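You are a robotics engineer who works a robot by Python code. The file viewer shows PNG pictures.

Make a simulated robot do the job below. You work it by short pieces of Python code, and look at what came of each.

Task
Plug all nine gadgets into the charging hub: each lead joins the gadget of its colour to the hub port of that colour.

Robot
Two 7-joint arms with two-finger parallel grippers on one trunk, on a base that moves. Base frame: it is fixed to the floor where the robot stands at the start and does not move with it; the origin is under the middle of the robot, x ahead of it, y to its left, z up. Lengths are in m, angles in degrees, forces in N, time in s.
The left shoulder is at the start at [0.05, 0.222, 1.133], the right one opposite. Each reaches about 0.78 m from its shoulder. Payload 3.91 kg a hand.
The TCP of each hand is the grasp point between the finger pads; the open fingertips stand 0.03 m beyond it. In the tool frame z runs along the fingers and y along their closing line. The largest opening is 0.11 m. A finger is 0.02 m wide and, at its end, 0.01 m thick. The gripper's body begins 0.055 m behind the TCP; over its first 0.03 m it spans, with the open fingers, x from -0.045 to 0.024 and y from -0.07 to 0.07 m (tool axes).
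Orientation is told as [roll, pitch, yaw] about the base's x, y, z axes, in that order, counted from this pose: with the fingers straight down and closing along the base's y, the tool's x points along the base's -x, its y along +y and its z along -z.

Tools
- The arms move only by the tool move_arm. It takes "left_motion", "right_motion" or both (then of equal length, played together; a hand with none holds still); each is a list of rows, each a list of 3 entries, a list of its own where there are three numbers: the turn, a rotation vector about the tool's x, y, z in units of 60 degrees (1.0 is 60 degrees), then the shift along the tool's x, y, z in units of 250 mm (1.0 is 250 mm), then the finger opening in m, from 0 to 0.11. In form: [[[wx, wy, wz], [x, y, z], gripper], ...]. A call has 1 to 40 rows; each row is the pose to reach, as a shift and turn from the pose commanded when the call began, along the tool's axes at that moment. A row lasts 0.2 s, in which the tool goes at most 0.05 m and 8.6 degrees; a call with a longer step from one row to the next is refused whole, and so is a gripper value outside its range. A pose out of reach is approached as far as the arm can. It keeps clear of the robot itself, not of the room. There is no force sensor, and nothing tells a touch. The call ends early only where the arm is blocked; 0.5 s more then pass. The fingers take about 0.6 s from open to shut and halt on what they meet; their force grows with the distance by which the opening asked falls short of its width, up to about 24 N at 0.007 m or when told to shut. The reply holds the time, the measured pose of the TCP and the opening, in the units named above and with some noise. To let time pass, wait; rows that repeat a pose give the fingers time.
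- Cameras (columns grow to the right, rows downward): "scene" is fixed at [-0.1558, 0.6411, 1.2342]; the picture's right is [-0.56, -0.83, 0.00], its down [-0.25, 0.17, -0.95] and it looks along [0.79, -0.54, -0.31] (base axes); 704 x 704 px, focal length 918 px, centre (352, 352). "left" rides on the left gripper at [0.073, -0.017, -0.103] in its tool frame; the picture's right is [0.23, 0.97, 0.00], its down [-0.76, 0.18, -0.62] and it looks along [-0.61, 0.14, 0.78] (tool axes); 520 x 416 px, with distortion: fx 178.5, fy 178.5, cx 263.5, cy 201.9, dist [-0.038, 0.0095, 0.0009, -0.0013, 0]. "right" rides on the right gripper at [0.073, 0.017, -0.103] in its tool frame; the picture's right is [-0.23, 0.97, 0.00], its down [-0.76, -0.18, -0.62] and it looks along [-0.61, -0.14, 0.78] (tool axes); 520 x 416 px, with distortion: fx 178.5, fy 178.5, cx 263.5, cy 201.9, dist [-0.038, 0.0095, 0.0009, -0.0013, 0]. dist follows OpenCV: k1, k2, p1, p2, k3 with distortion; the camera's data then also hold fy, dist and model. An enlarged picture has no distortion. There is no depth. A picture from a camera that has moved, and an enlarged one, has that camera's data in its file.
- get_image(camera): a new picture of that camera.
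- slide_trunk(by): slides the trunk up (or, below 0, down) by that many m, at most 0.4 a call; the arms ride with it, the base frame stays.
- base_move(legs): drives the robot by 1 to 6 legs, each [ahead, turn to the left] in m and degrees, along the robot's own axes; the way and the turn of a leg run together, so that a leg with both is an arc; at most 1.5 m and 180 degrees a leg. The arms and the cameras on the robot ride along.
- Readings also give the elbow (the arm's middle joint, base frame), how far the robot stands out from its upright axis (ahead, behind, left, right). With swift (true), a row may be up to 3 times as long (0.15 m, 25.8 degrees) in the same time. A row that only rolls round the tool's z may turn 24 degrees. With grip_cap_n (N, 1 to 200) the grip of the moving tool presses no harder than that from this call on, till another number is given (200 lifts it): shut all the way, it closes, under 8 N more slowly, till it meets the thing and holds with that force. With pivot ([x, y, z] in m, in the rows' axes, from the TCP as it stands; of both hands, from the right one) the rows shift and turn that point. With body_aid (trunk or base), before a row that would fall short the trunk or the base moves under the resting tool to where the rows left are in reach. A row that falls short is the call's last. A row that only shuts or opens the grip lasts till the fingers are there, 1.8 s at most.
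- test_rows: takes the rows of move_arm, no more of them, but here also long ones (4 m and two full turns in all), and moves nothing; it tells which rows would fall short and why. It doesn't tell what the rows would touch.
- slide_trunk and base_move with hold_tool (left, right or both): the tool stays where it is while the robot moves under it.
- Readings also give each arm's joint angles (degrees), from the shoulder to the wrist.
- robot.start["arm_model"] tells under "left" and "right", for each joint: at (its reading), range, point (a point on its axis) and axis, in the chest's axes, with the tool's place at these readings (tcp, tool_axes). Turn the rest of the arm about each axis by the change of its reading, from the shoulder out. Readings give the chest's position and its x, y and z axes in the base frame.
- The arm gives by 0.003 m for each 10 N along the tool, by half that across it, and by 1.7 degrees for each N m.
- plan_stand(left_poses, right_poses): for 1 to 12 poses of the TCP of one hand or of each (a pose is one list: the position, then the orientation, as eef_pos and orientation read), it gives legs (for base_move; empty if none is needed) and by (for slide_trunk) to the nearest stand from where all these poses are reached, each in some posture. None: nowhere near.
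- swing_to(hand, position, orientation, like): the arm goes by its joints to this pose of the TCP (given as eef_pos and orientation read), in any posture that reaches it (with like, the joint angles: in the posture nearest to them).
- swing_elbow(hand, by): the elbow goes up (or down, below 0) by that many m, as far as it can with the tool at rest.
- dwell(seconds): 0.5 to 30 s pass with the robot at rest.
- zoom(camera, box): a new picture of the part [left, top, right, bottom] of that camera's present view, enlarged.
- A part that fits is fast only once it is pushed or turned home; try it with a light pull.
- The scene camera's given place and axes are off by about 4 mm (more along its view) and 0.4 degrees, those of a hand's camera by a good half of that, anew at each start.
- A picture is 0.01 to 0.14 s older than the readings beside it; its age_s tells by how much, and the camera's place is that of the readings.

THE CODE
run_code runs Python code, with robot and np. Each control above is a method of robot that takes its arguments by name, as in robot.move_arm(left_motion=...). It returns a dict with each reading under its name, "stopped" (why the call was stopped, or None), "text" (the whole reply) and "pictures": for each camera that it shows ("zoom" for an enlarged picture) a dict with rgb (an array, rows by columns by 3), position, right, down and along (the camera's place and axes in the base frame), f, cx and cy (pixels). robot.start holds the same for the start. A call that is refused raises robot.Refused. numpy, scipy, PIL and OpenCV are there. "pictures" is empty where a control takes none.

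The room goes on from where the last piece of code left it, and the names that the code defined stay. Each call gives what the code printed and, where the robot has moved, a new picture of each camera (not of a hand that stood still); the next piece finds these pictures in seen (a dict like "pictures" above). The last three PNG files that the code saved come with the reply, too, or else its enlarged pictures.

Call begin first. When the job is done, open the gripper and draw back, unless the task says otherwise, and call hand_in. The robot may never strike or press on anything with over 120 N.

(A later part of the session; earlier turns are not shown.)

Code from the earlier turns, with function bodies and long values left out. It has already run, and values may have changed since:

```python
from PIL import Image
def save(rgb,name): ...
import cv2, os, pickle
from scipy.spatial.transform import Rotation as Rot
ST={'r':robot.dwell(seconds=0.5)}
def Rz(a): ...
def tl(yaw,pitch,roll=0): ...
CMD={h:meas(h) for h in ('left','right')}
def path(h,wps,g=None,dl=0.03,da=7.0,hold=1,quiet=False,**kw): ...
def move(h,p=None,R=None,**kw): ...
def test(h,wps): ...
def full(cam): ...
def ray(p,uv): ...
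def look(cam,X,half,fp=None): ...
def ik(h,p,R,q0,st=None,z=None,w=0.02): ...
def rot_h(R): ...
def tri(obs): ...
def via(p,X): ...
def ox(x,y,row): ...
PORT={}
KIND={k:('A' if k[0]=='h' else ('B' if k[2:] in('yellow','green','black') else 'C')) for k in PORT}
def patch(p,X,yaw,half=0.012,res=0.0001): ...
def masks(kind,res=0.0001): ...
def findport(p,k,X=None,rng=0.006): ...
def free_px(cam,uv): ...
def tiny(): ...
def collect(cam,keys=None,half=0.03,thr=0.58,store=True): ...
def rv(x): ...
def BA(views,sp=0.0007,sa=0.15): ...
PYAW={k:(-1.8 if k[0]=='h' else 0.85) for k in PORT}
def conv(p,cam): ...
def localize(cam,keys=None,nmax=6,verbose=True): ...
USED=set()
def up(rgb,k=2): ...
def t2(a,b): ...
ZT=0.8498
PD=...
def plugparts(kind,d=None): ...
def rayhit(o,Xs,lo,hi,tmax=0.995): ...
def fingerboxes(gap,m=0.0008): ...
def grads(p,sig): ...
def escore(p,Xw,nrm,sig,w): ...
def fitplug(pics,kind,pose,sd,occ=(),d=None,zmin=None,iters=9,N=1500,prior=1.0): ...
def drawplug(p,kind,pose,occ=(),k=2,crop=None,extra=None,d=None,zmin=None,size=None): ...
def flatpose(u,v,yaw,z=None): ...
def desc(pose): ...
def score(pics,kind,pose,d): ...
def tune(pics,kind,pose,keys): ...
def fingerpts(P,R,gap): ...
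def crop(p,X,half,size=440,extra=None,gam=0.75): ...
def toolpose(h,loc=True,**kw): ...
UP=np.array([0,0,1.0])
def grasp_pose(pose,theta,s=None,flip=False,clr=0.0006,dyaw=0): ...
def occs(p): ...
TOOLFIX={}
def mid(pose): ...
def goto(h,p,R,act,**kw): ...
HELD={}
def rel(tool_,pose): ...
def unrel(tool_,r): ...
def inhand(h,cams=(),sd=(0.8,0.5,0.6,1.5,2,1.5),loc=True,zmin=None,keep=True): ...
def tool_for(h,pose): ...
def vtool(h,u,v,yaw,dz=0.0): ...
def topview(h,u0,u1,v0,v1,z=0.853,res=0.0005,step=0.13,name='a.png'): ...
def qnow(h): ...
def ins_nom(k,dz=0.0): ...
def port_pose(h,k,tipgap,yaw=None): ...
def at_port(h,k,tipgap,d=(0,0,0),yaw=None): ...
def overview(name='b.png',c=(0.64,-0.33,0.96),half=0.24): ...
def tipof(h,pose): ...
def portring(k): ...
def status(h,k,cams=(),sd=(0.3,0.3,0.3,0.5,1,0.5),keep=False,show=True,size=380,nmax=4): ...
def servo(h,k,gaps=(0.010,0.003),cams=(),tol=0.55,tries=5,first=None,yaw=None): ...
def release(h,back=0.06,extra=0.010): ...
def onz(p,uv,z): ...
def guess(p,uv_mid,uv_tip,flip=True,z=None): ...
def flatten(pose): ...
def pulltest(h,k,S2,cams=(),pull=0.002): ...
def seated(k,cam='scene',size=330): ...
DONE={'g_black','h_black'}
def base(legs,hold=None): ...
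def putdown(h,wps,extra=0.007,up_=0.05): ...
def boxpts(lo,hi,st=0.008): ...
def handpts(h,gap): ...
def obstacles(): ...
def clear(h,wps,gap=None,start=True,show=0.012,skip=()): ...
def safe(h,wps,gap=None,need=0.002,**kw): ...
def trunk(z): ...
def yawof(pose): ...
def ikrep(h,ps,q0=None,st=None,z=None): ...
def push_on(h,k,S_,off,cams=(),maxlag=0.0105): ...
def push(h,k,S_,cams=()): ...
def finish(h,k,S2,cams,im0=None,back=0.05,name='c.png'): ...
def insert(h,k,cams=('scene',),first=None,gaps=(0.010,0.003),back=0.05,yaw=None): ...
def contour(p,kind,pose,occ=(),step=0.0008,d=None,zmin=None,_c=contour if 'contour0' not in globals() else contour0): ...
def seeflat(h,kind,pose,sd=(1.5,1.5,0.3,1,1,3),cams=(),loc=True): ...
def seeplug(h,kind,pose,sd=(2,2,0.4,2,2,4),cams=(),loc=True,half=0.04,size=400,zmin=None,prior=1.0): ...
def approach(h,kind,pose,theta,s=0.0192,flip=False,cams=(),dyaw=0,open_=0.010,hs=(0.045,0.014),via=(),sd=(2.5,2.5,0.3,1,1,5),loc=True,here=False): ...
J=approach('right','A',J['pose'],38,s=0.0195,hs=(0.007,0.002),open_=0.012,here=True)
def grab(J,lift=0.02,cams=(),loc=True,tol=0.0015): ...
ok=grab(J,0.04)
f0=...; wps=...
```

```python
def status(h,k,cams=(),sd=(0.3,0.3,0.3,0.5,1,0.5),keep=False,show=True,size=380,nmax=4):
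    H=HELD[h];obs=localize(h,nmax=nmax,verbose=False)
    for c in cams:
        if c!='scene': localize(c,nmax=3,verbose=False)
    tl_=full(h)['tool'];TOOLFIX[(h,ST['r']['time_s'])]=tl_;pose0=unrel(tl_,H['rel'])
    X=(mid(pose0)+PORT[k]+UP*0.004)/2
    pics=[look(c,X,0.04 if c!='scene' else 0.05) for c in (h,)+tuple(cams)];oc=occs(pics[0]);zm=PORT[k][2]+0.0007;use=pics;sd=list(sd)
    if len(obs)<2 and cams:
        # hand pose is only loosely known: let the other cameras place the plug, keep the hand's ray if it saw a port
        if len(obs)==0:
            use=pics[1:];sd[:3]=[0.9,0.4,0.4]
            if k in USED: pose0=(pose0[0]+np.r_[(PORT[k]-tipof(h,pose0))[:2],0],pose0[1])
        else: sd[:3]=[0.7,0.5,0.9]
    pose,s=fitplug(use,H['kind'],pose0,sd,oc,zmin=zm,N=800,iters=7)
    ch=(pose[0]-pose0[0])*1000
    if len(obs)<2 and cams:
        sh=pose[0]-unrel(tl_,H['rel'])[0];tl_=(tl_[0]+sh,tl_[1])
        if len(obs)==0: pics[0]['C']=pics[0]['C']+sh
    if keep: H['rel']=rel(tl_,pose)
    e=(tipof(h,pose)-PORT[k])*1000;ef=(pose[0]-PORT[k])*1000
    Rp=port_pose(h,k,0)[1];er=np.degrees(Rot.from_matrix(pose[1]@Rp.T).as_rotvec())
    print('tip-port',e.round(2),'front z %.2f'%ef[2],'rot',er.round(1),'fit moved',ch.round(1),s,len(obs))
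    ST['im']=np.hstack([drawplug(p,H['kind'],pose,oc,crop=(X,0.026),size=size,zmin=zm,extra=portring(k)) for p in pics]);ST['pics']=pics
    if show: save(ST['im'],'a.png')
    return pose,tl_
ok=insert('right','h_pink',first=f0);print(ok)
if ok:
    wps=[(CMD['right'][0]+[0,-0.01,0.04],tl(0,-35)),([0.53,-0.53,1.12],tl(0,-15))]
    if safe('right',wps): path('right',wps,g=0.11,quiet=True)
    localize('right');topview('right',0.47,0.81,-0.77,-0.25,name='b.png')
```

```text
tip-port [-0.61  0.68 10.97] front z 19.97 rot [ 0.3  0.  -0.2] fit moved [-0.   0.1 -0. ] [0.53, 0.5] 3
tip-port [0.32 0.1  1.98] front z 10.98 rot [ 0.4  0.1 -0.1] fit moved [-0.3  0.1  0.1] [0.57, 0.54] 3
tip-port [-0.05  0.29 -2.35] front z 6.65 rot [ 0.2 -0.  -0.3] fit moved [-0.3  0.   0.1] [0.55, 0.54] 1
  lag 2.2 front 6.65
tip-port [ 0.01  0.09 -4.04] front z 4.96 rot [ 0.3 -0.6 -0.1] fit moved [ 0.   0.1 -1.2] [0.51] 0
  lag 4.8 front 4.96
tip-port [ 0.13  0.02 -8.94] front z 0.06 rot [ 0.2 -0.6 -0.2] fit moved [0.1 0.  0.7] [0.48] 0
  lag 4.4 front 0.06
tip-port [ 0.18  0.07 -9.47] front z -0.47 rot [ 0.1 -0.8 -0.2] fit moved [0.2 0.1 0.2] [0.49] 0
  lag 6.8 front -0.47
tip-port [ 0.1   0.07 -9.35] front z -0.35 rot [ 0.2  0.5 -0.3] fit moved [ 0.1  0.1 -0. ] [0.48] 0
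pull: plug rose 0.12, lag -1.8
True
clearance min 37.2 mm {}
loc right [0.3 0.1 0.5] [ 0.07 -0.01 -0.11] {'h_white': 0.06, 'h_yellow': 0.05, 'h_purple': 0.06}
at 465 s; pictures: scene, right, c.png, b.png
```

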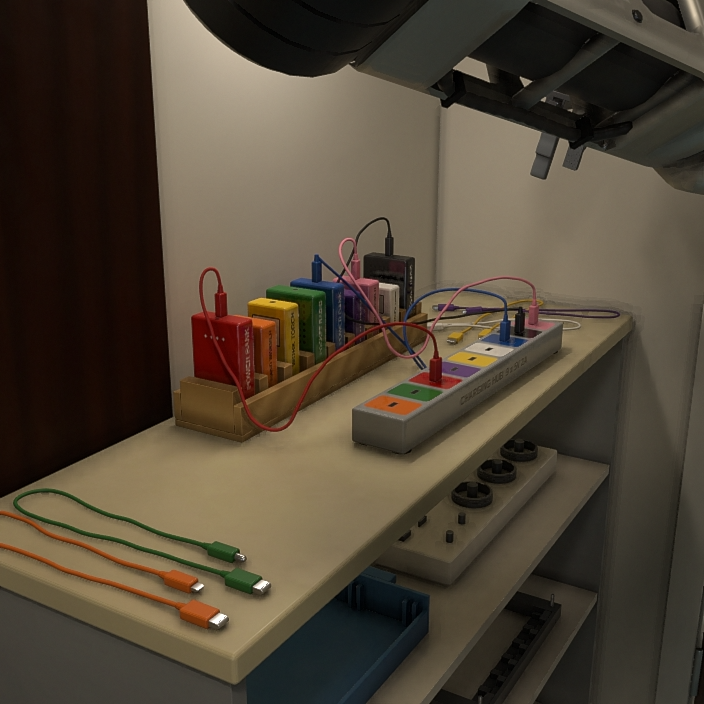

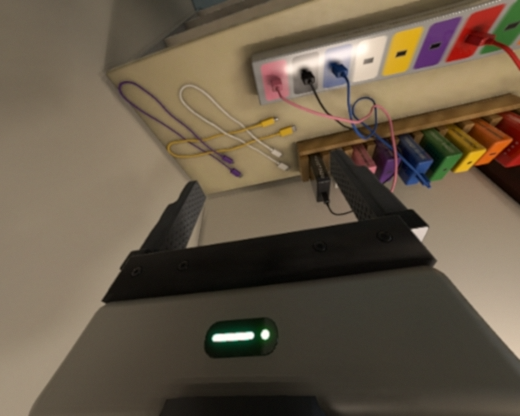

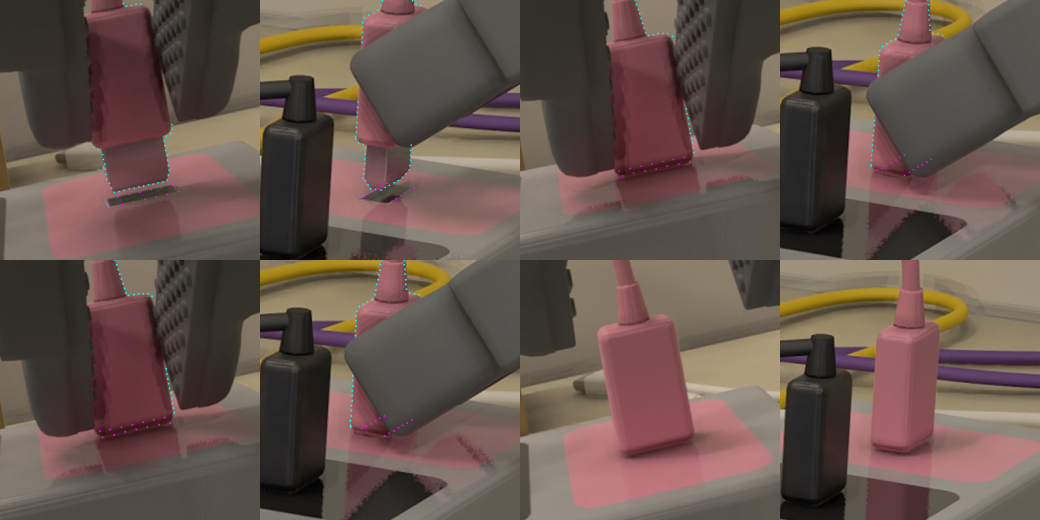

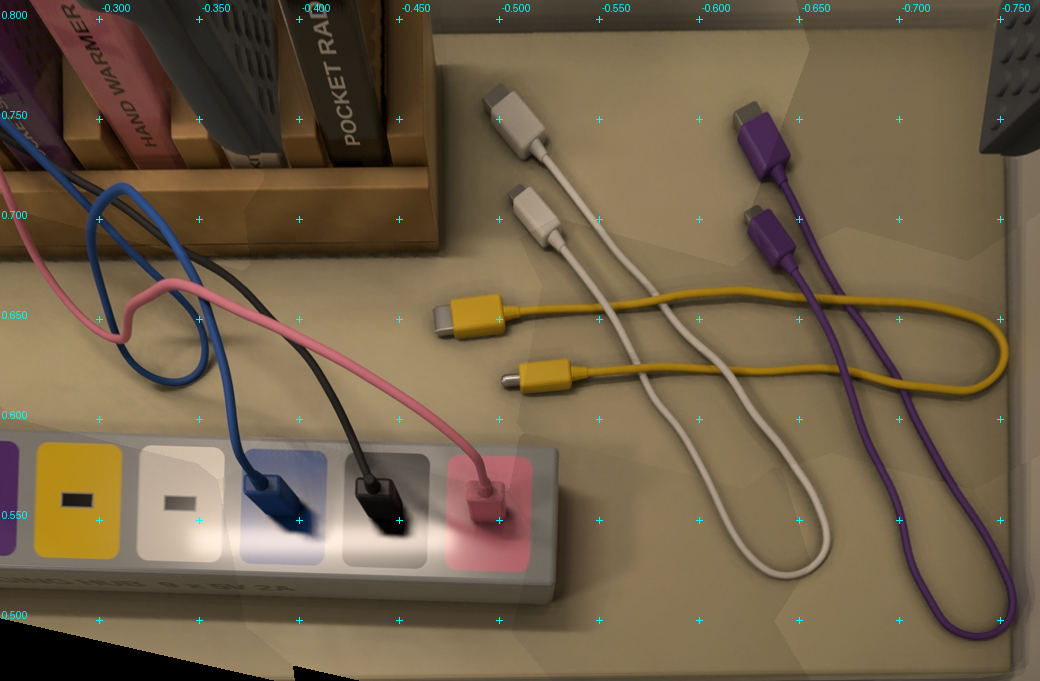

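```python
move('right',[0.50,-0.45,1.17],tl(0,-15),quiet=True)
base([[0,-8]])
pose=flatpose(0.5115,0.2255,180);pg=grasp_pose(pose,45,s=0.0192)
wps=[([0.53,0.18,1.12],tl(0,0)),(pg[0]+UP*0.09,tl(0,35)),(pg[0]+UP*0.045,pg[1])]
J=None
if safe('left',wps+[pg],0.027):
    J=approach('left','A',pose,45,via=wps[:2],hs=(0.04,0.012),open_=0.009,loc=False)
    if J and ST['sc']>0.45:
        ok=grab(J,0.03,loc=False);print(ok)
```

```text
stand [  0.1249  -0.1143 -13.    ] [0.43, 0.293, 0.566, 0.562] q [124.8, 71.8, -67.1, 124.7, 101.8, -110.3, 57.3] [97.8, 69.5, -69.0, 116.0, 94.9, -102.9, 41.7]
clearance min 36.7 mm {}
left at [0.5332 0.2261 0.918 ] err mm [ 1.4  0.6 -0.7] deg [0.07 0.   0.03] gap 0.0256 q [77.8, 64.8, -103.4, 75.7, 108.5, -106.7, 22.8]
plug A mid [0.5089 0.2251 0.8537] yaw -179.6 pitch 0.3 roll -0.4 [0.53]
plug A mid [0.5087 0.2268 0.8538] yaw -179.6 pitch -0.1 roll 0.1 [0.54]
to go mm [ -0.    0.5 -14.9]
plug A mid [0.5078 0.2257 0.8537] yaw -179.6 pitch 0.5 roll -0.1 [0.59]
  at grasp: along -0.3 side -0.3 z 1.4
gap 0.0149
plug A mid [0.5075 0.2275 0.8845] yaw -179.7 pitch 0.7 roll -1.0 [0.54]
in hand: front [ 6.75  0.24 40.46] change [ 0.04 -0.16  0.46] axis [0.7   0.003 0.715] turn [-0.8 -0.6 -0.6]
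finger corner behind front: 5.2 mm
True
at 476 s; pictures: scene, right, left, a.png
```

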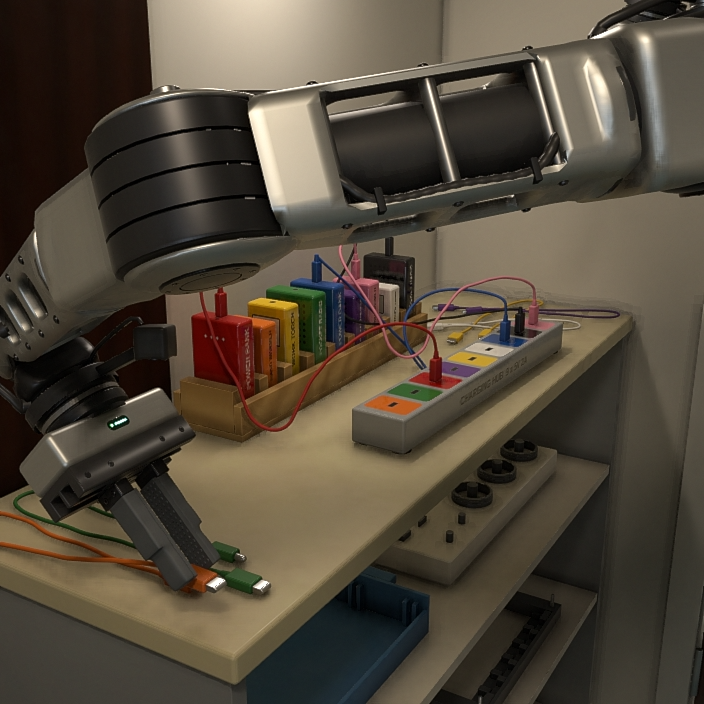

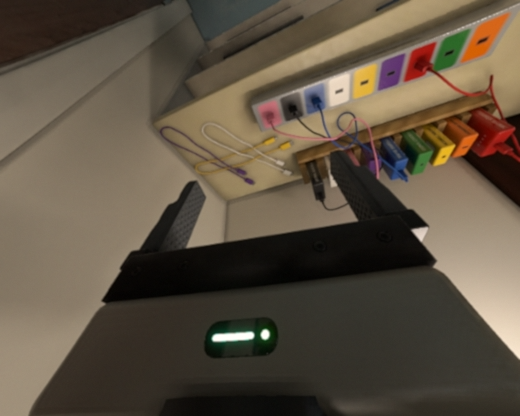

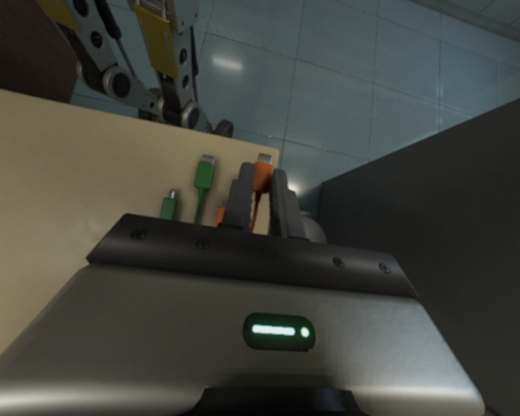

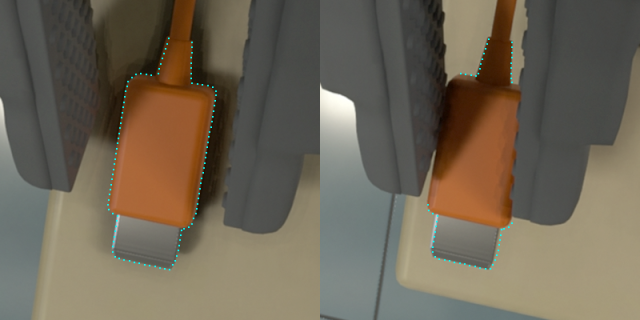

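```python
wps=[([0.54,0.21,1.0],tl(0,30)),([0.54,0.16,1.12],tl(0,0)),([0.54,0.02,1.11],tl(0,-25)),([0.53,-0.10,1.03],tl(0,-42)),at_port('left','h_orange',0.03)]
if safe('left',wps):
    path('left',wps,dl=0.018,da=5,hold=3)
    f0=inhand('left',('scene',),sd=(1.0,0.4,1.0,1.5,2.5,1.5))
```

```text
clearance min 44.1 mm {}
left at [ 0.5277 -0.1281  0.963 ] err mm [-1.  -0.9  0.7] deg [ 0.02  0.19 -0.04] gap 0.015 q [84.1, 23.8, -109.5, 128.0, 33.1, -98.0, 119.3]
plug A mid [ 0.5516 -0.1285  0.9419] yaw 179.5 pitch 89.4 roll 1.7 [0.4, 0.65]
in hand: front [ 6.8   0.63 40.6 ] change [0.05 0.39 0.15] axis [0.704 0.002 0.71 ] turn [0.1 0.3 0.1]
at 484 s; pictures: scene, left, a.png
```

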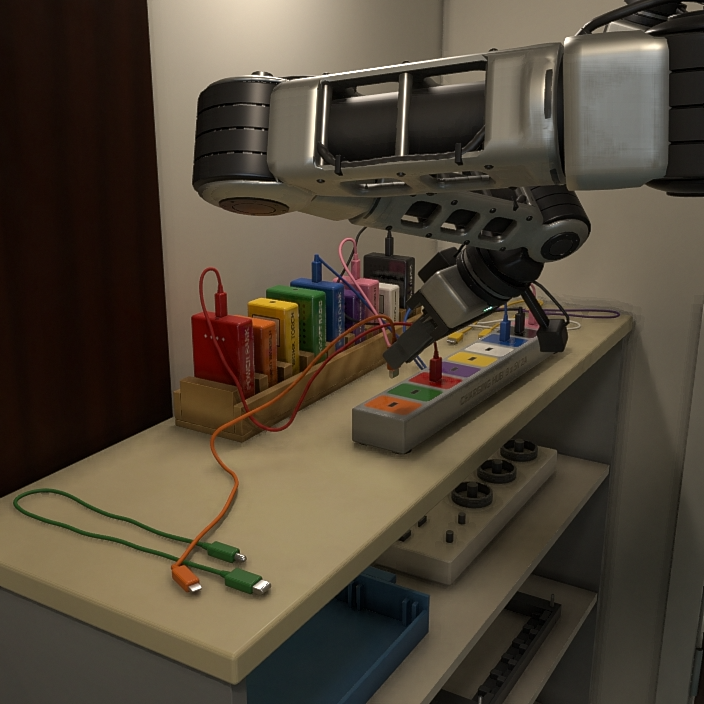

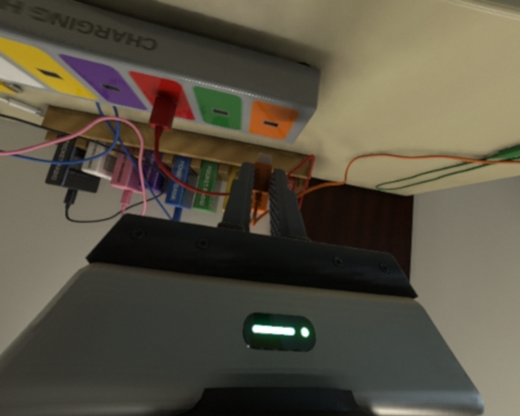

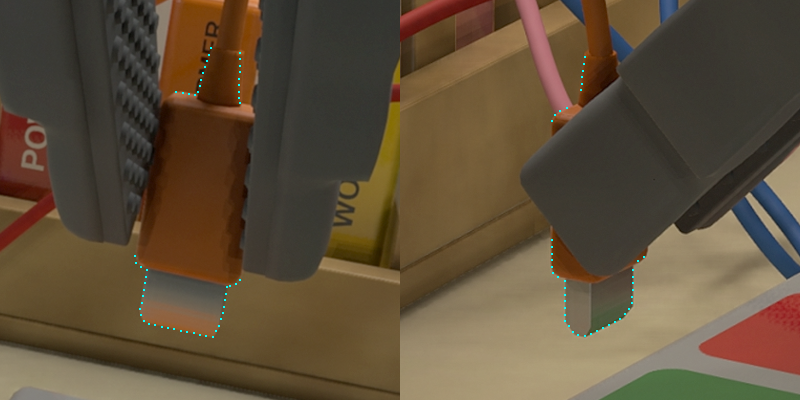

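```python
ok=insert('left','h_orange',first=f0);print(ok)
if ok:
    wps=[(CMD['left'][0]+[-0.01,0,0.05],tl(0,-35)),([0.49,0.02,1.08],tl(0,-10)),([0.54,0.19,1.02],tl(-10,10))]
    if safe('left',wps): path('left',wps,g=0.05,quiet=True)
    SC=full('scene');m=onz(SC,(184,578),ZT+0.006);t=onz(SC,(197,589),ZT+0.004);g=flatpose(m[0],m[1],np.degrees(np.arctan2(t[1]-m[1],t[0]-m[0])));print(desc(g))
    pose,act=seeflat('left','C',g,(3,3,0.3,1,1,8),loc=False)
    p=look('left',mid(pose),0.06);save(np.hstack([ST['im'],p['rgb'][::-1,::-1][:400]]),'b.png')
```

```text
tip-port [1.79 1.58 9.8 ] front z 18.80 rot [ 0.   0.  -0.2] fit moved [-0.2 -0.2  0.2] [0.43, 0.54] 4
tip-port [-0.75 -0.06  2.44] front z 11.44 rot [-0.  -0.1  0. ] fit moved [ 0.  -0.   0.1] [0.57, 0.6] 3
tip-port [-0.78  0.09  3.53] front z 12.53 rot [0.1 0.  0.1] fit moved [ 0.1 -0.   0.1] [0.51, 0.59] 3
tip-port [0.21 0.51 3.4 ] front z 12.40 rot [ 0.2 -0.   0. ] fit moved [ 0.1 -0.1  0.1] [0.48, 0.6] 3
tip-port [-0.05 -0.18 -2.53] front z 6.47 rot [ 0.1 -0.6  0.2] fit moved [0.  0.  0.2] [0.49, 0.66] 3
  lag 1.7 front 6.47
tip-port [-0.1  -0.14 -4.23] front z 4.77 rot [ 0.4 -0.4  0.2] fit moved [ 0.1 -0.   0.2] [0.49, 0.68] 3
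  lag 4.5 front 4.77
tip-port [-0.22 -0.03 -9.3 ] front z -0.30 rot [ 0.4 -0.5  0.3] fit moved [ 0.3 -0.  -0. ] [0.43, 0.71] 2
  lag 4.0 front -0.30
tip-port [-0.33  0.09 -9.3 ] front z -0.30 rot [ 0.2 -0.9  0.3] fit moved [ 0.3  0.1 -0.1] [0.42, 0.7] 2
  lag 6.9 front -0.30
tip-port [-0.32  0.01 -9.21] front z -0.21 rot [ 0.3  0.6 -0.1] fit moved [ 0.2  0.  -0. ] [0.42, 0.7] 3
pull: plug rose 0.10, lag -1.8
True
clearance min 38.0 mm {}
mid [0.5495 0.1979 0.8538] yaw 166.1 pitch 0.0 roll 0.0
plug C mid [0.5508 0.1969 0.8537] yaw 157.5 pitch -0.4 roll -0.2 [0.45]
at 502 s; pictures: scene, left, c.png, b.png
```

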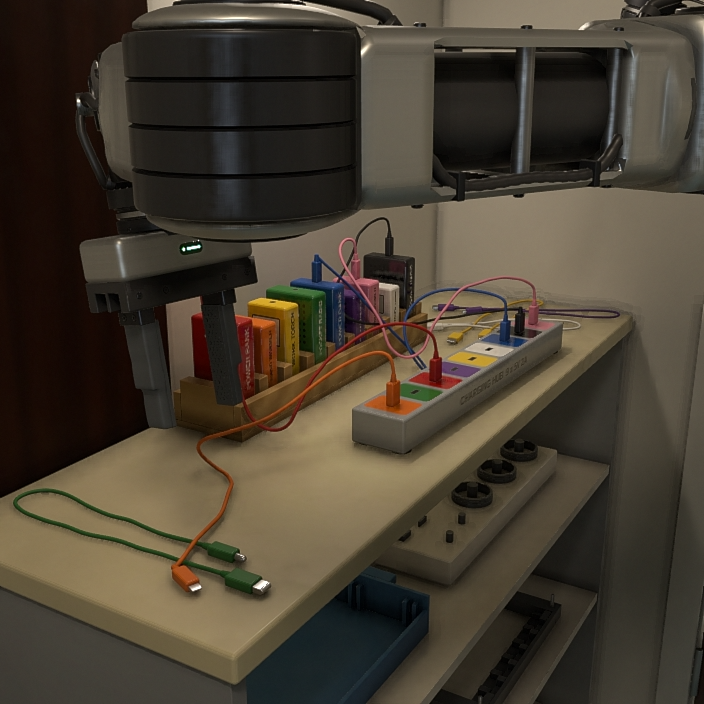

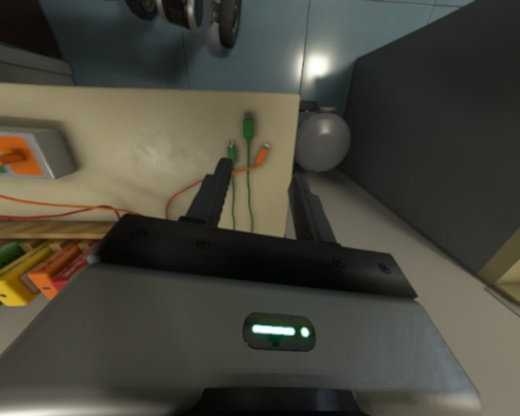

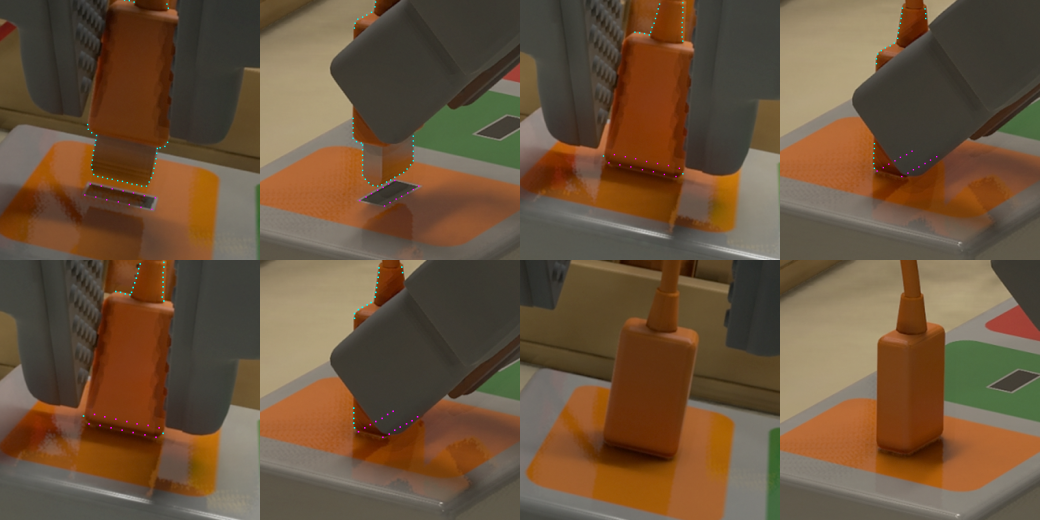

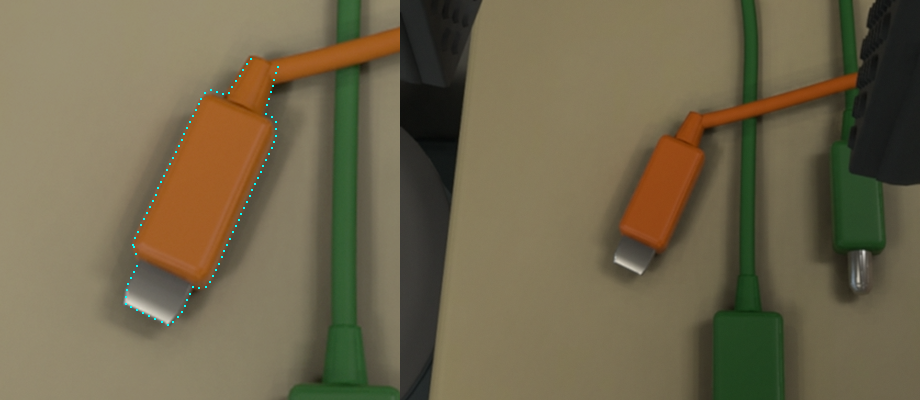

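```python
pg=grasp_pose(pose,45,s=0.0192)
wps=[(pg[0]+UP*0.08,tl(-22,35)),(pg[0]+UP*0.045,pg[1])]
J=None;ok=False
if safe('left',wps+[pg],0.02):
    J=approach('left','C',pose,45,via=wps[:1],hs=(0.04,0.012),open_=0.0065,loc=False)
    if J and ST['sc']>0.42:
        ok=grab(J,0.03,loc=False);print(ok)
if ok:
    save(np.array(Image.open('a.png')),'c.png')
    wps=[([0.56,0.16,1.02],tl(-15,25)),([0.55,0.05,1.13],tl(0,-10)),([0.60,-0.10,1.13],tl(0,-38)),at_port('left','g_orange',0.05,(-0.04,-0.01,0))]
    if safe('left',wps):
        path('left',wps,dl=0.018,da=5,hold=3)
        f0=inhand('left',('scene',),sd=(1.0,0.4,1.0,1.5,2.5,1.5))
    overview(c=(0.64,-0.12,0.96),half=0.17);
```

```text
clearance min 36.7 mm {}
left at [0.5682 0.1875 0.9188] err mm [-1.4 -1.6  0.1] deg [0.04 0.09 0.23] gap 0.0181 q [79.1, 52.8, -104.2, 73.3, 98.8, -110.4, 11.4]
plug C mid [0.5495 0.196  0.8538] yaw 157.3 pitch 0.3 roll -0.3 [0.58]
plug C mid [0.5493 0.1965 0.8537] yaw 157.1 pitch 0.8 roll -0.5 [0.55]
to go mm [ -0.9   0.4 -12.5]
plug C mid [0.5494 0.1967 0.8536] yaw 157.4 pitch 1.2 roll -0.8 [0.52]
  at grasp: along 0.3 side 0.5 z -0.6
gap 0.011
plug C mid [0.55   0.1994 0.8837] yaw 158.1 pitch 0.9 roll -0.2 [0.47]
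in hand: front [ 5.33  0.3  41.69] change [-0.33 -0.1  -0.12] axis [ 0.699 -0.01   0.716] turn [ 0.2 -0.6 -0.5]
finger corner behind front: 5.1 mm
True
clearance min 56.4 mm {}
left at [ 0.6645 -0.1273  1.0475] err mm [ 1.5 -0.9 -0.5] deg [-0.12  0.11 -0.22] gap 0.0109 q [95.6, 29.0, -101.1, 107.8, 47.8, -84.6, 97.3]
plug C mid [ 0.6878 -0.1267  1.0271] yaw -157.6 pitch 88.4 roll 21.2 [0.54, 0.66]
in hand: front [ 6.03  0.13 40.94] change [ 0.7  -0.17 -0.75] axis [ 0.716 -0.018  0.698] turn [-0.2  1.4 -0.9]
at 516 s; pictures: scene, left, c.png, a.png, b.png
```

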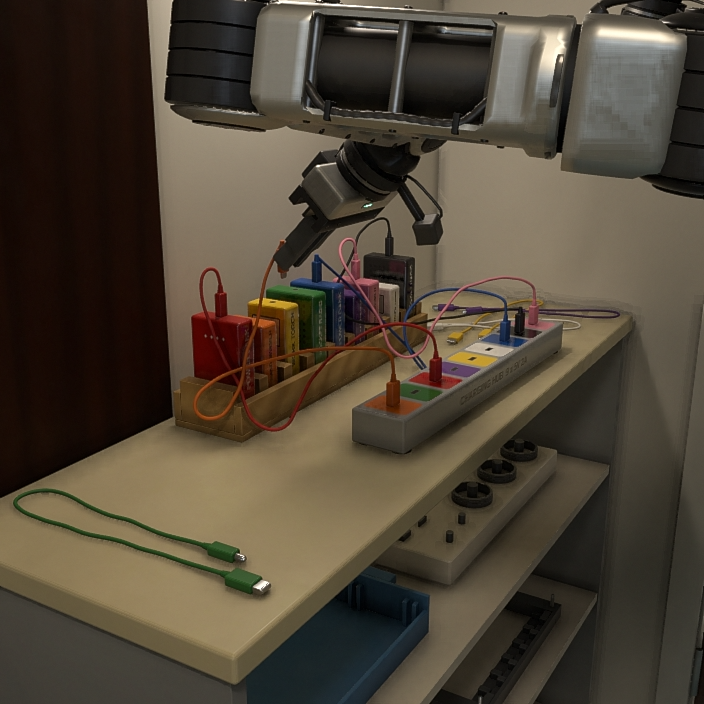

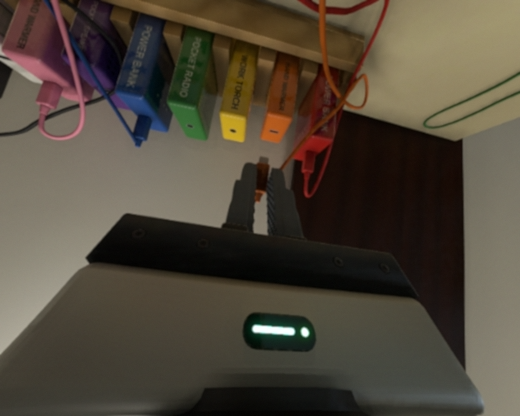

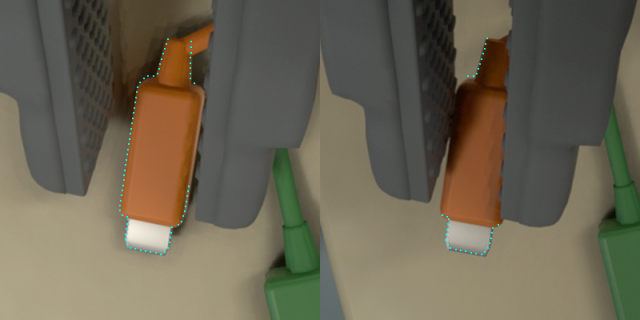

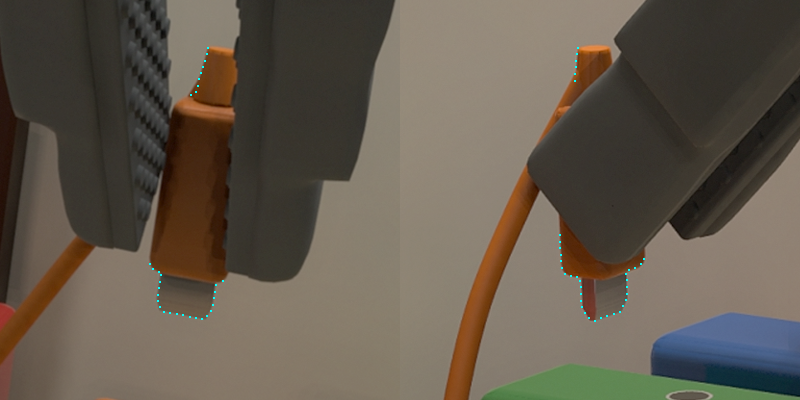

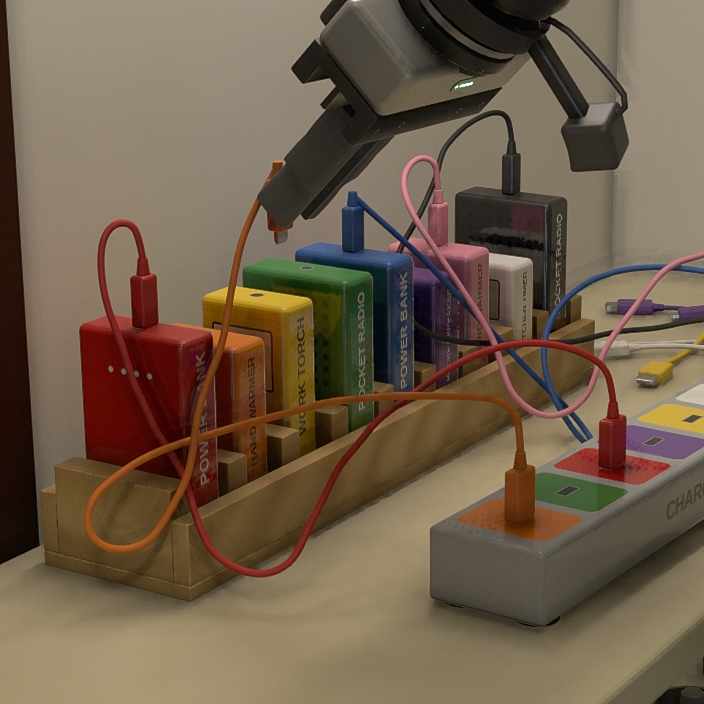

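```python
wps=[at_port('left','g_orange',0.032)]
if safe('left',wps+[at_port('left','g_orange',0.0)]):
    path('left',wps,dl=0.01,da=5,hold=3)
    f0=inhand('left',('scene',),sd=(0.5,0.4,0.5,1.5,1.5,1.5))
    ok=insert('left','g_orange',first=f0);print(ok)
    if ok:
        wps=[(CMD['left'][0]+[-0.05,0,0.05],tl(0,-40)),([0.55,0.0,1.15],tl(0,-15)),([0.52,0.10,1.30],tl(-10,-35))]
        if safe('left',wps): path('left',wps,quiet=True)
```

```text
clearance min 11.3 mm {('finger', 'orange'): (11.3, 0.9)}
left at [ 0.7027 -0.1166  1.0302] err mm [-0.4 -0.5  0.8] deg [ 0.08 -0.21  0.02] gap 0.0109 q [94.2, 29.5, -104.6, 100.8, 44.1, -77.2, 94.2]
plug C mid [ 0.7286 -0.1163  1.0101] yaw 23.3 pitch 89.7 roll -157.6 [0.52, 0.66]
in hand: front [ 6.06  0.12 40.94] change [ 0.03 -0.02  0.  ] axis [ 0.715 -0.017  0.699] turn [-0.1 -0.  -0. ]
tip-port [-1.14  0.24  9.38] front z 16.08 rot [-0.2  0.3  0. ] fit moved [-0.  0.  0.] [0.62, 0.65] 3
tip-port [0.31 0.43 3.01] front z 9.71 rot [-0.1  0.5  0.1] fit moved [-0.1  0.   0.1] [0.61, 0.65] 2
tip-port [ 0.24  0.04 -1.63] front z 5.07 rot [-0.1 -0.1 -0. ] fit moved [-0.1  0.  -0.2] [0.6, 0.63] 2
  lag 2.9 front 5.07
tip-port [ 0.57 -0.35 -3.28] front z 3.42 rot [-0.2 -0.3 -0.1] fit moved [-0.9 -0.1  0.3] [0.59, 0.6] 1
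  lag 5.5 front 3.42
tip-port [-0.01  0.06 -5.07] front z 1.63 rot [-0.3 -0.4 -0. ] fit moved [0.  0.1 0.3] [0.44] 0
  lag 6.6 front 1.63
tip-port [ 1.25 -0.65 -7.46] front z -0.76 rot [-0.2 -1.1 -0. ] fit moved [-0.5 -0.  -0.3] [0.5, 0.66] 1
  lag 6.8 front -0.76
tip-port [ 0.02  0.71 -5.56] front z 1.14 rot [-0.2  0.3 -0.1] fit moved [ 0.  -0.   0.1] [0.5, 0.63] 2
pull: plug rose 1.90, lag -0.4
True
clearance min 34.2 mm {}
at 535 s; pictures: scene, left, c.png
```

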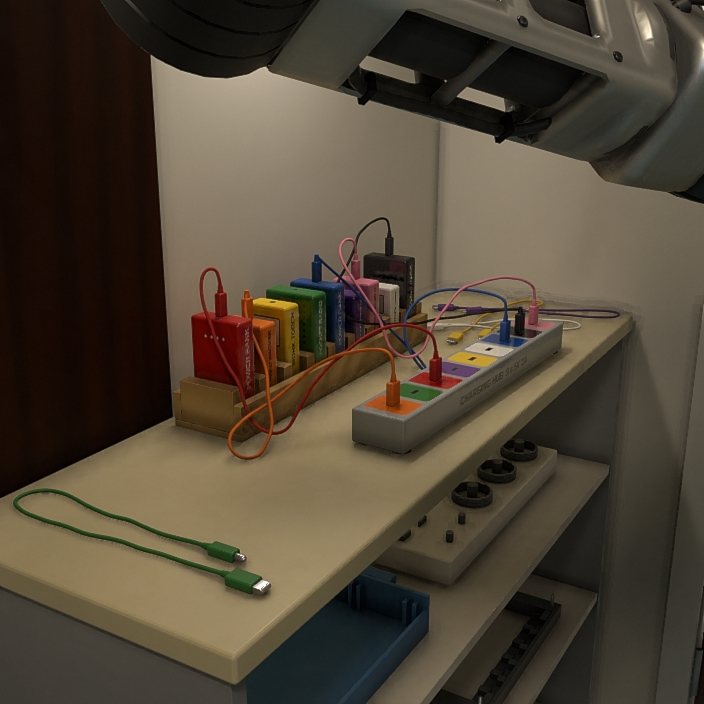

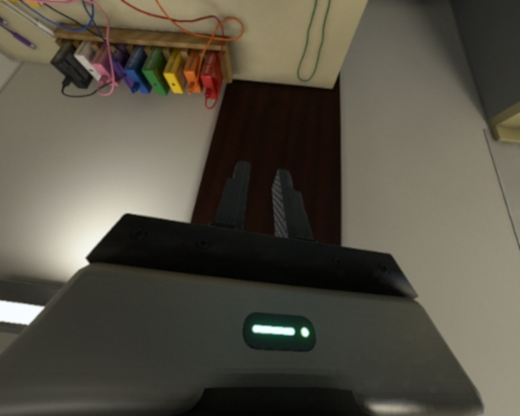

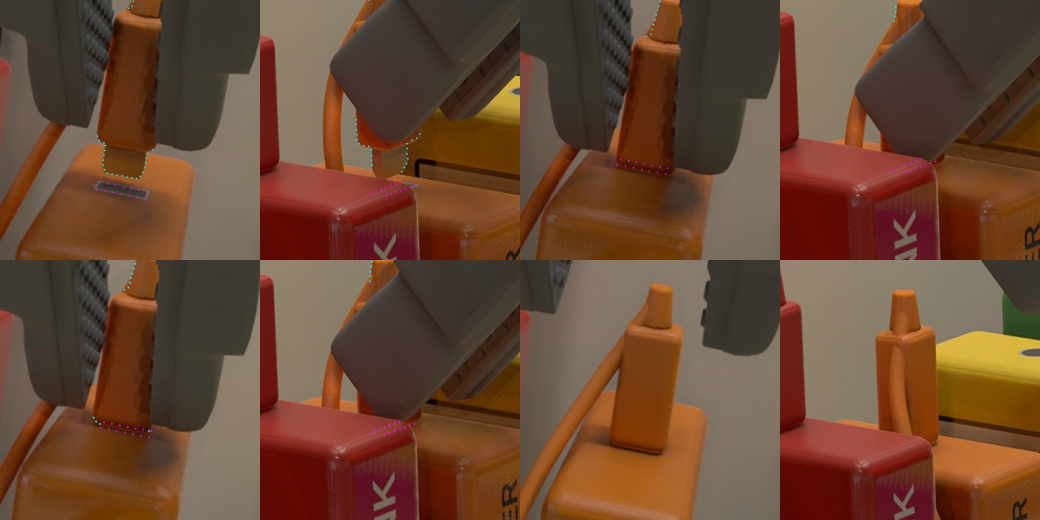

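```python
def verify(k,cams=('scene',),size=220):
    y=Rz(PYAW[k])@np.array([0,1.,0]);pose=(PORT[k]-UP*0.0,np.array([-UP,y,np.cross(-UP,y)]).T)
    pics=[look(c,mid(pose),0.05 if c=='scene' else 0.04) for c in cams]
    lat=0.8 if len(cams)>1 else 0.5
    pose,s=fitplug(pics,KIND[k],pose,(1.2,lat,lat,1.5,1,1),zmin=PORT[k][2]+0.0015,N=800,iters=7)
    print(k,'front',((pose[0]-PORT[k])*1000).round(2),s)
    return np.hstack([drawplug(p,KIND[k],pose,crop=(mid(pose)+UP*0.004,0.024),size=size,zmin=PORT[k][2]+0.0015) for p in pics])
ims=[verify(k) for k in sorted(DONE)];save(np.vstack([np.hstack(ims[:5]),np.hstack(ims[5:])]),'a.png')
ps=dict(wS=grasp_pose(flatpose(0.702,-0.518,36),45),wA=grasp_pose(flatpose(0.748,-0.510,37),45),pS=grasp_pose(flatpose(0.69,-0.635,30),45),pA=grasp_pose(flatpose(0.735,-0.632,28),45),yS=grasp_pose(flatpose(0.622,-0.523,94),45),yA=grasp_pose(flatpose(0.651,-0.489,95),45),gw=ins_nom('g_white'),hw=ins_nom('h_white'))
for hd in (0,15):
    print(hd)
    for n,(p,R) in ps.items():
        q0=[75,55,-100,70,-90,60,0] if n[0] not in 'gh' else [90,70,-110,110,-130,55,-110]
        print(n,ik('right',p,R,q0,st=[0.127,-0.115,hd],z=1.2))
for n in ('wS','wA','pS','pA','yS','yA'): print(n,end=' ');clear('right',[(ps[n][0]+UP*0.04,ps[n][1]),ps[n]],0.026,start=False)
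```

```text
g_black front [ 0.47  0.28 -0.35] [0.76]
g_blue front [-0.08 -0.02 -0.38] [0.66]
g_orange front [ 0.22  0.26 -0.6 ] [0.63]
g_pink front [-0.34 -0.17 -0.29] [0.53]
g_red front [-0.17 -0.06 -0.45] [0.74]
h_black front [ 0.83  0.39 -0.5 ] [0.72]
h_blue front [ 0.71  0.34 -0.4 ] [0.67]
h_orange front [-0.15  0.   -0.41] [0.68]
h_pink front [0.98 0.37 0.09] [0.48]
h_red front [ 0.2   0.13 -0.17] [0.73]
0
wS (array([ 53.,  62., -70.,  64., -59.,  39., -61.]), 0.0, array([ 0.307, -0.591,  1.111]))
wA (array([ 57.,  50., -67.,  47., -61.,  46., -65.]), 0.0, array([ 0.353, -0.554,  1.097]))
pS (array([ 52.,  59., -62.,  39., -51.,  52., -77.]), 0.0, array([ 0.315, -0.584,  1.104]))
pA (array([ 64.,  42., -63.,   8., -54.,  59., -85.]), 2.2, array([ 0.39 , -0.523,  1.105]))
yS (array([  66.,   38.,  -72.,    8.,  -60.,   99., -129.]), 7.4, array([ 0.404, -0.507,  1.107]))
yA (array([  68.,   34.,  -72.,    8.,  -61.,   96., -126.]), 11.8, array([ 0.417, -0.488,  1.108]))
gw (array([  90.,   55., -107.,   99., -136.,   46., -114.]), 0.0, array([ 0.362, -0.571,  1.194]))
hw (array([  48.,   70.,  -79.,  136., -162.,   69., -100.]), 10.1, array([ 0.27 , -0.61 ,  1.122]))
15
wS (array([ 57.,  86., -93.,  75., -23.,  28., -82.]), 0.1, array([ 0.341, -0.594,  1.177]))
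wA (array([ 46.,  77., -73.,  63., -36.,  35., -73.]), 0.0, array([ 0.37 , -0.576,  1.145]))
pS (array([ 47.,  84., -89.,  52.,  -7.,  43., -95.]), 0.1, array([ 0.345, -0.591,  1.167]))
pA (array([ 38.,  74., -63.,  39., -28.,  48., -83.]), 0.0, array([ 0.371, -0.571,  1.129]))
yS (array([  49.,   70.,  -72.,   36.,  -41.,   91., -125.]), 0.0, array([ 0.395, -0.555,  1.124]))
yA (array([  52.,   64.,  -69.,   34.,  -47.,   91., -121.]), 0.0, array([ 0.416, -0.536,  1.115]))
gw (array([  91.,   81., -109.,  112., -140.,   48., -111.]), 0.0, array([ 0.371, -0.581,  1.195]))
hw (array([ 109.,   95., -145.,  142., -162.,   60.,  -93.]), 25.4, array([ 0.301, -0.606,  1.18 ]))
wS clearance min 21.8 mm {}
wA clearance min 14.6 mm {}
pS clearance min -9.0 mm {('wrist', 'rightwall'): (-9.0, 0.0)}
pA clearance min -1.9 mm {('wrist', 'rightwall'): (-1.9, 0.0)}
yS clearance min 22.8 mm {}
yA clearance min 13.2 mm {}
at 535 s; pictures: a.png
```

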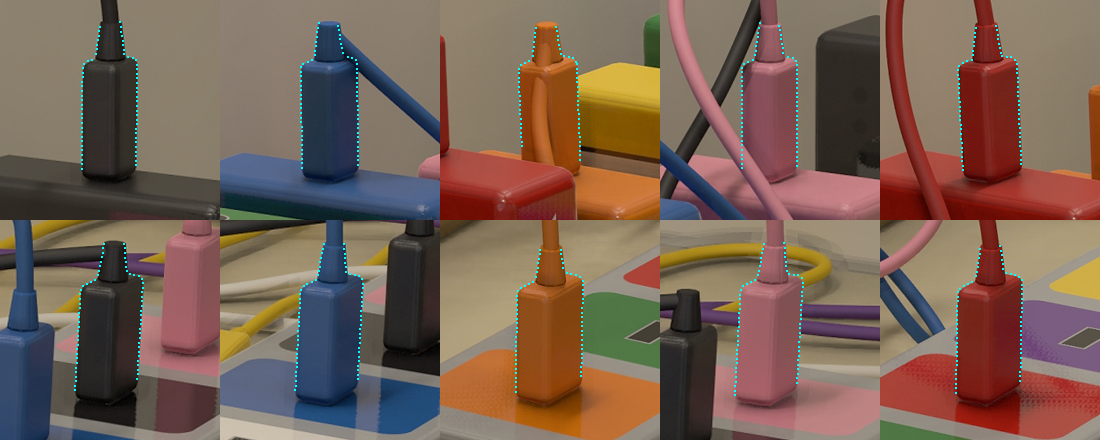

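```python
def update_hub():
    d={}
    for k in PORT:
        if k[0]=='h' and k not in USED:
            p=look('scene',PORT[k],0.05);uv,s=findport(p,k,rng=0.005)
            if s>0.7: X=onz(p,uv,PORT[k][2]);d[k]=((X-PORT[k])*1000).round(2);PORT[k]=X
    print('hub moved',d)
update_hub()
base([[0,21]])
pose=flatpose(0.702,-0.518,36);pg=grasp_pose(pose,45,s=0.0192)
wps=[([0.60,-0.55,1.12],tl(-50,5)),([0.66,-0.55,1.05],tl(-110,25)),(pg[0]+UP*0.10,pg[1]),(pg[0]+UP*0.045,pg[1])]
print(test('right',wps+[pg]));clear('right',wps+[pg],0.022)
print(ik('right',*pg,[55,62,-70,64,121,-39,119]))
tiny()
```

```text
hub moved {'h_green': array([ 0.24, -0.11,  0.  ]), 'h_purple': array([ 0.52, -0.09,  0.  ]), 'h_yellow': array([0.47, 0.13, 0.  ]), 'h_white': array([0.59, 0.16, 0.  ])}
stand [ 0.1287 -0.1172  8.2   ] [0.43, 0.293, 0.566, 0.562] q [124.4, 72.0, -67.7, 123.6, 101.3, -109.4, 55.5] [96.9, 69.3, -67.9, 115.9, 94.7, -103.3, 41.8]
every row is in reach
clearance min 24.1 mm {}
(array([ 43.,  75., -68.,  71., 134., -32., 113.]), 0.0, array([ 0.32 , -0.6  ,  1.144]))
at 536 s; pictures: scene, right, left, t.png
```

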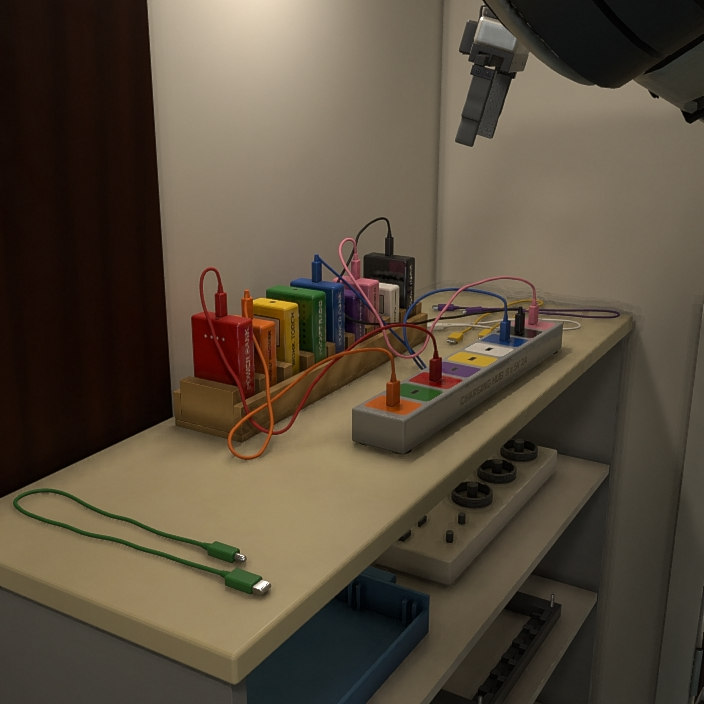

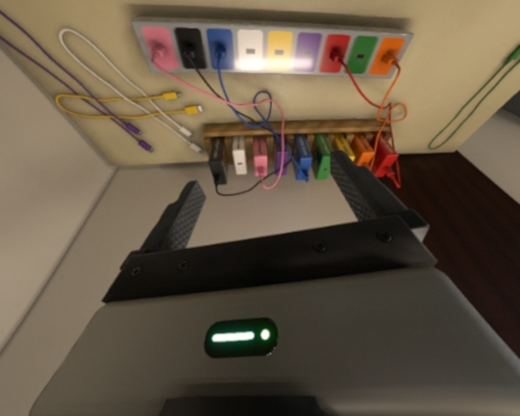

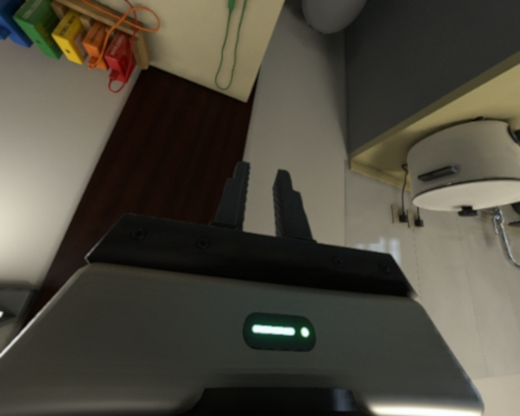

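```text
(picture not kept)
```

```python
J=approach('right','C',pose,45,via=wps[:3],hs=(0.04,0.012),open_=0.009);ok=False
if J and ST['sc']>0.38:
    ok=grab(J,0.04);print(ok)
overview(c=(0.65,-0.57,0.88),half=0.11);
```

```text
right at [ 0.6855 -0.5287  0.9194] err mm [-0.   1.2  0.7] deg [ 0.06  0.04 -0.13] gap 0.0206 q [53.0, 78.9, -76.6, 74.6, 132.9, -33.8, 117.5]
plug C mid [ 0.7016 -0.5186  0.8537] yaw 37.8 pitch 0.6 roll -0.1 [0.53]
plug C mid [ 0.7024 -0.5195  0.8538] yaw 37.8 pitch 0.6 roll -0.6 [0.59]
to go mm [  0.9   0.4 -10.9]
plug C mid [ 0.703  -0.5185  0.8539] yaw 37.8 pitch 0.6 roll -0.7 [0.62]
  at grasp: along 0.3 side -0.3 z -1.7
plug C mid [ 0.7009 -0.5193  0.8538] yaw 37.8 pitch 1.4 roll -0.8 [0.56]
  at grasp: along -1.5 side -0.9 z 1.1
plug C mid [ 0.7009 -0.5194  0.8539] yaw 37.7 pitch 1.2 roll -0.9 [0.58]
  at grasp: along 0.2 side 0.4 z -0.7
gap 0.0107
plug C mid [ 0.7019 -0.5201  0.8925] yaw 38.2 pitch 0.1 roll 0.5 [0.34]
in hand: front [ 5.35 -0.1  41.6 ] change [-0.3  -0.5  -0.23] axis [ 0.705 -0.007  0.71 ] turn [ 0.5 -0.2 -0.1]
finger corner behind front: 5.0 mm
True
at 549 s; pictures: scene, right, a.png, b.png
```

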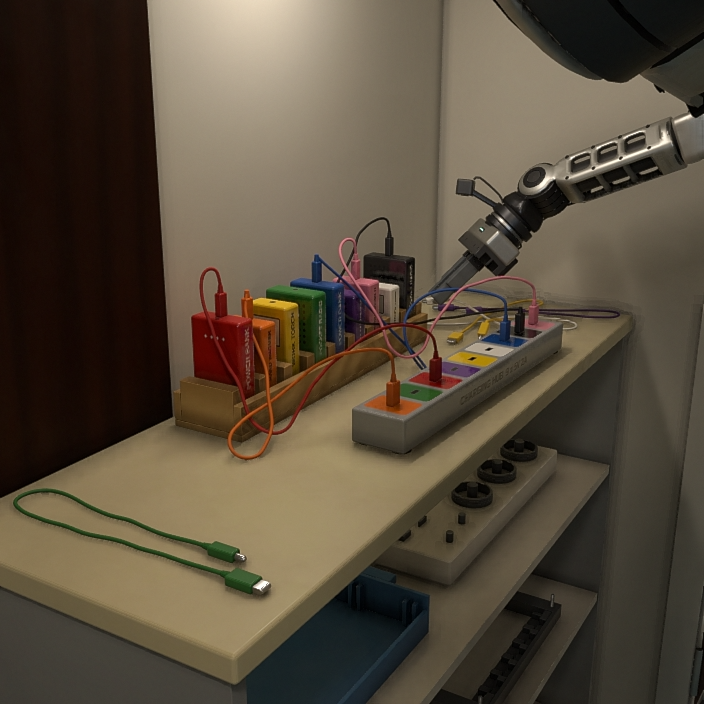

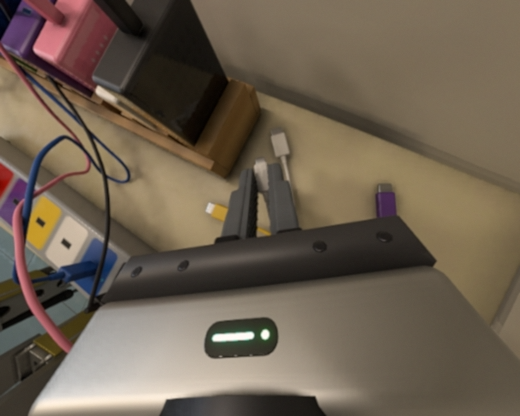

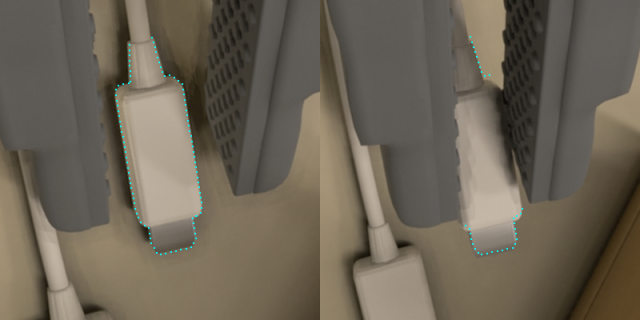

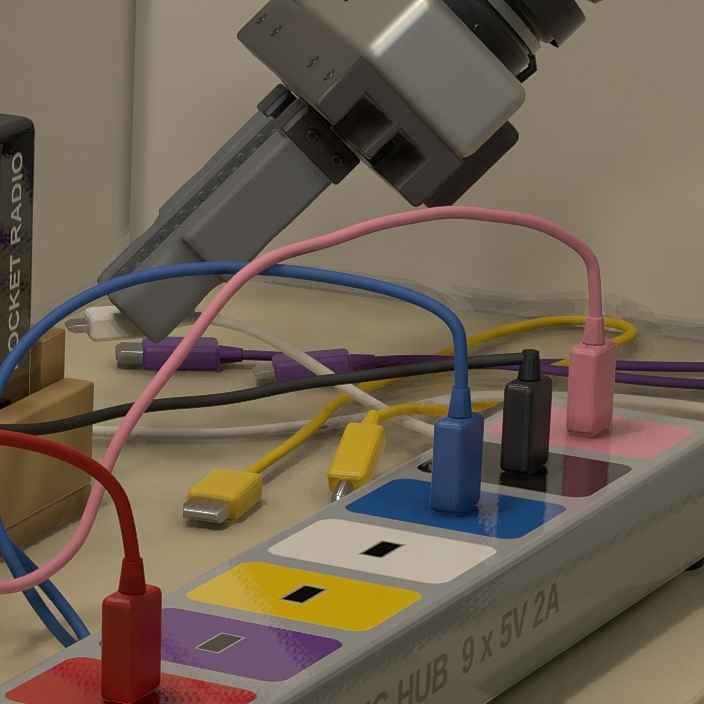

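```python
c=CMD['right'][0];wps=[(c+[-0.03,0.0,0.05],CMD['right'][1]),(c+[-0.05,0.0,0.11],tl(-130,35))]
ims=[]
if safe('right',wps):
    path('right',wps,dl=0.01,da=4,hold=3);ims.append(overview(c=(0.65,-0.57,0.92),half=0.13))
    wps=[([0.62,-0.54,1.05],tl(-70,10)),([0.61,-0.55,1.06],tl(0,-10))]
    if safe('right',wps):
        path('right',wps,dl=0.01,da=5,hold=3);ims.append(overview(c=(0.65,-0.57,0.92),half=0.13))
save(cv2.resize(np.hstack(ims),None,fx=0.85,fy=0.85,interpolation=cv2.INTER_AREA),'b.png')
p=look('right',[0.64,-0.60,0.86],0.14);save(up(p['rgb'][::-1,::-1],1.5),'a.png')
```

```text
clearance min 36.3 mm {}
right at [ 0.6368 -0.5336  1.0285] err mm [ 0.2 -0.5 -1.6] deg [0.03 0.19 0.01] gap 0.0107 q [61.0, 88.1, -65.3, 84.1, 117.2, -62.8, 126.3]
clearance min 85.1 mm {}
right at [ 0.6109 -0.5484  1.0592] err mm [ 0.9  1.6 -0.8] deg [ 0.1   0.3  -0.28] gap 0.0106 q [68.2, 83.8, -59.6, 93.1, 85.5, -89.4, 16.8]
at 560 s; pictures: scene, right, b.png, a.png
```

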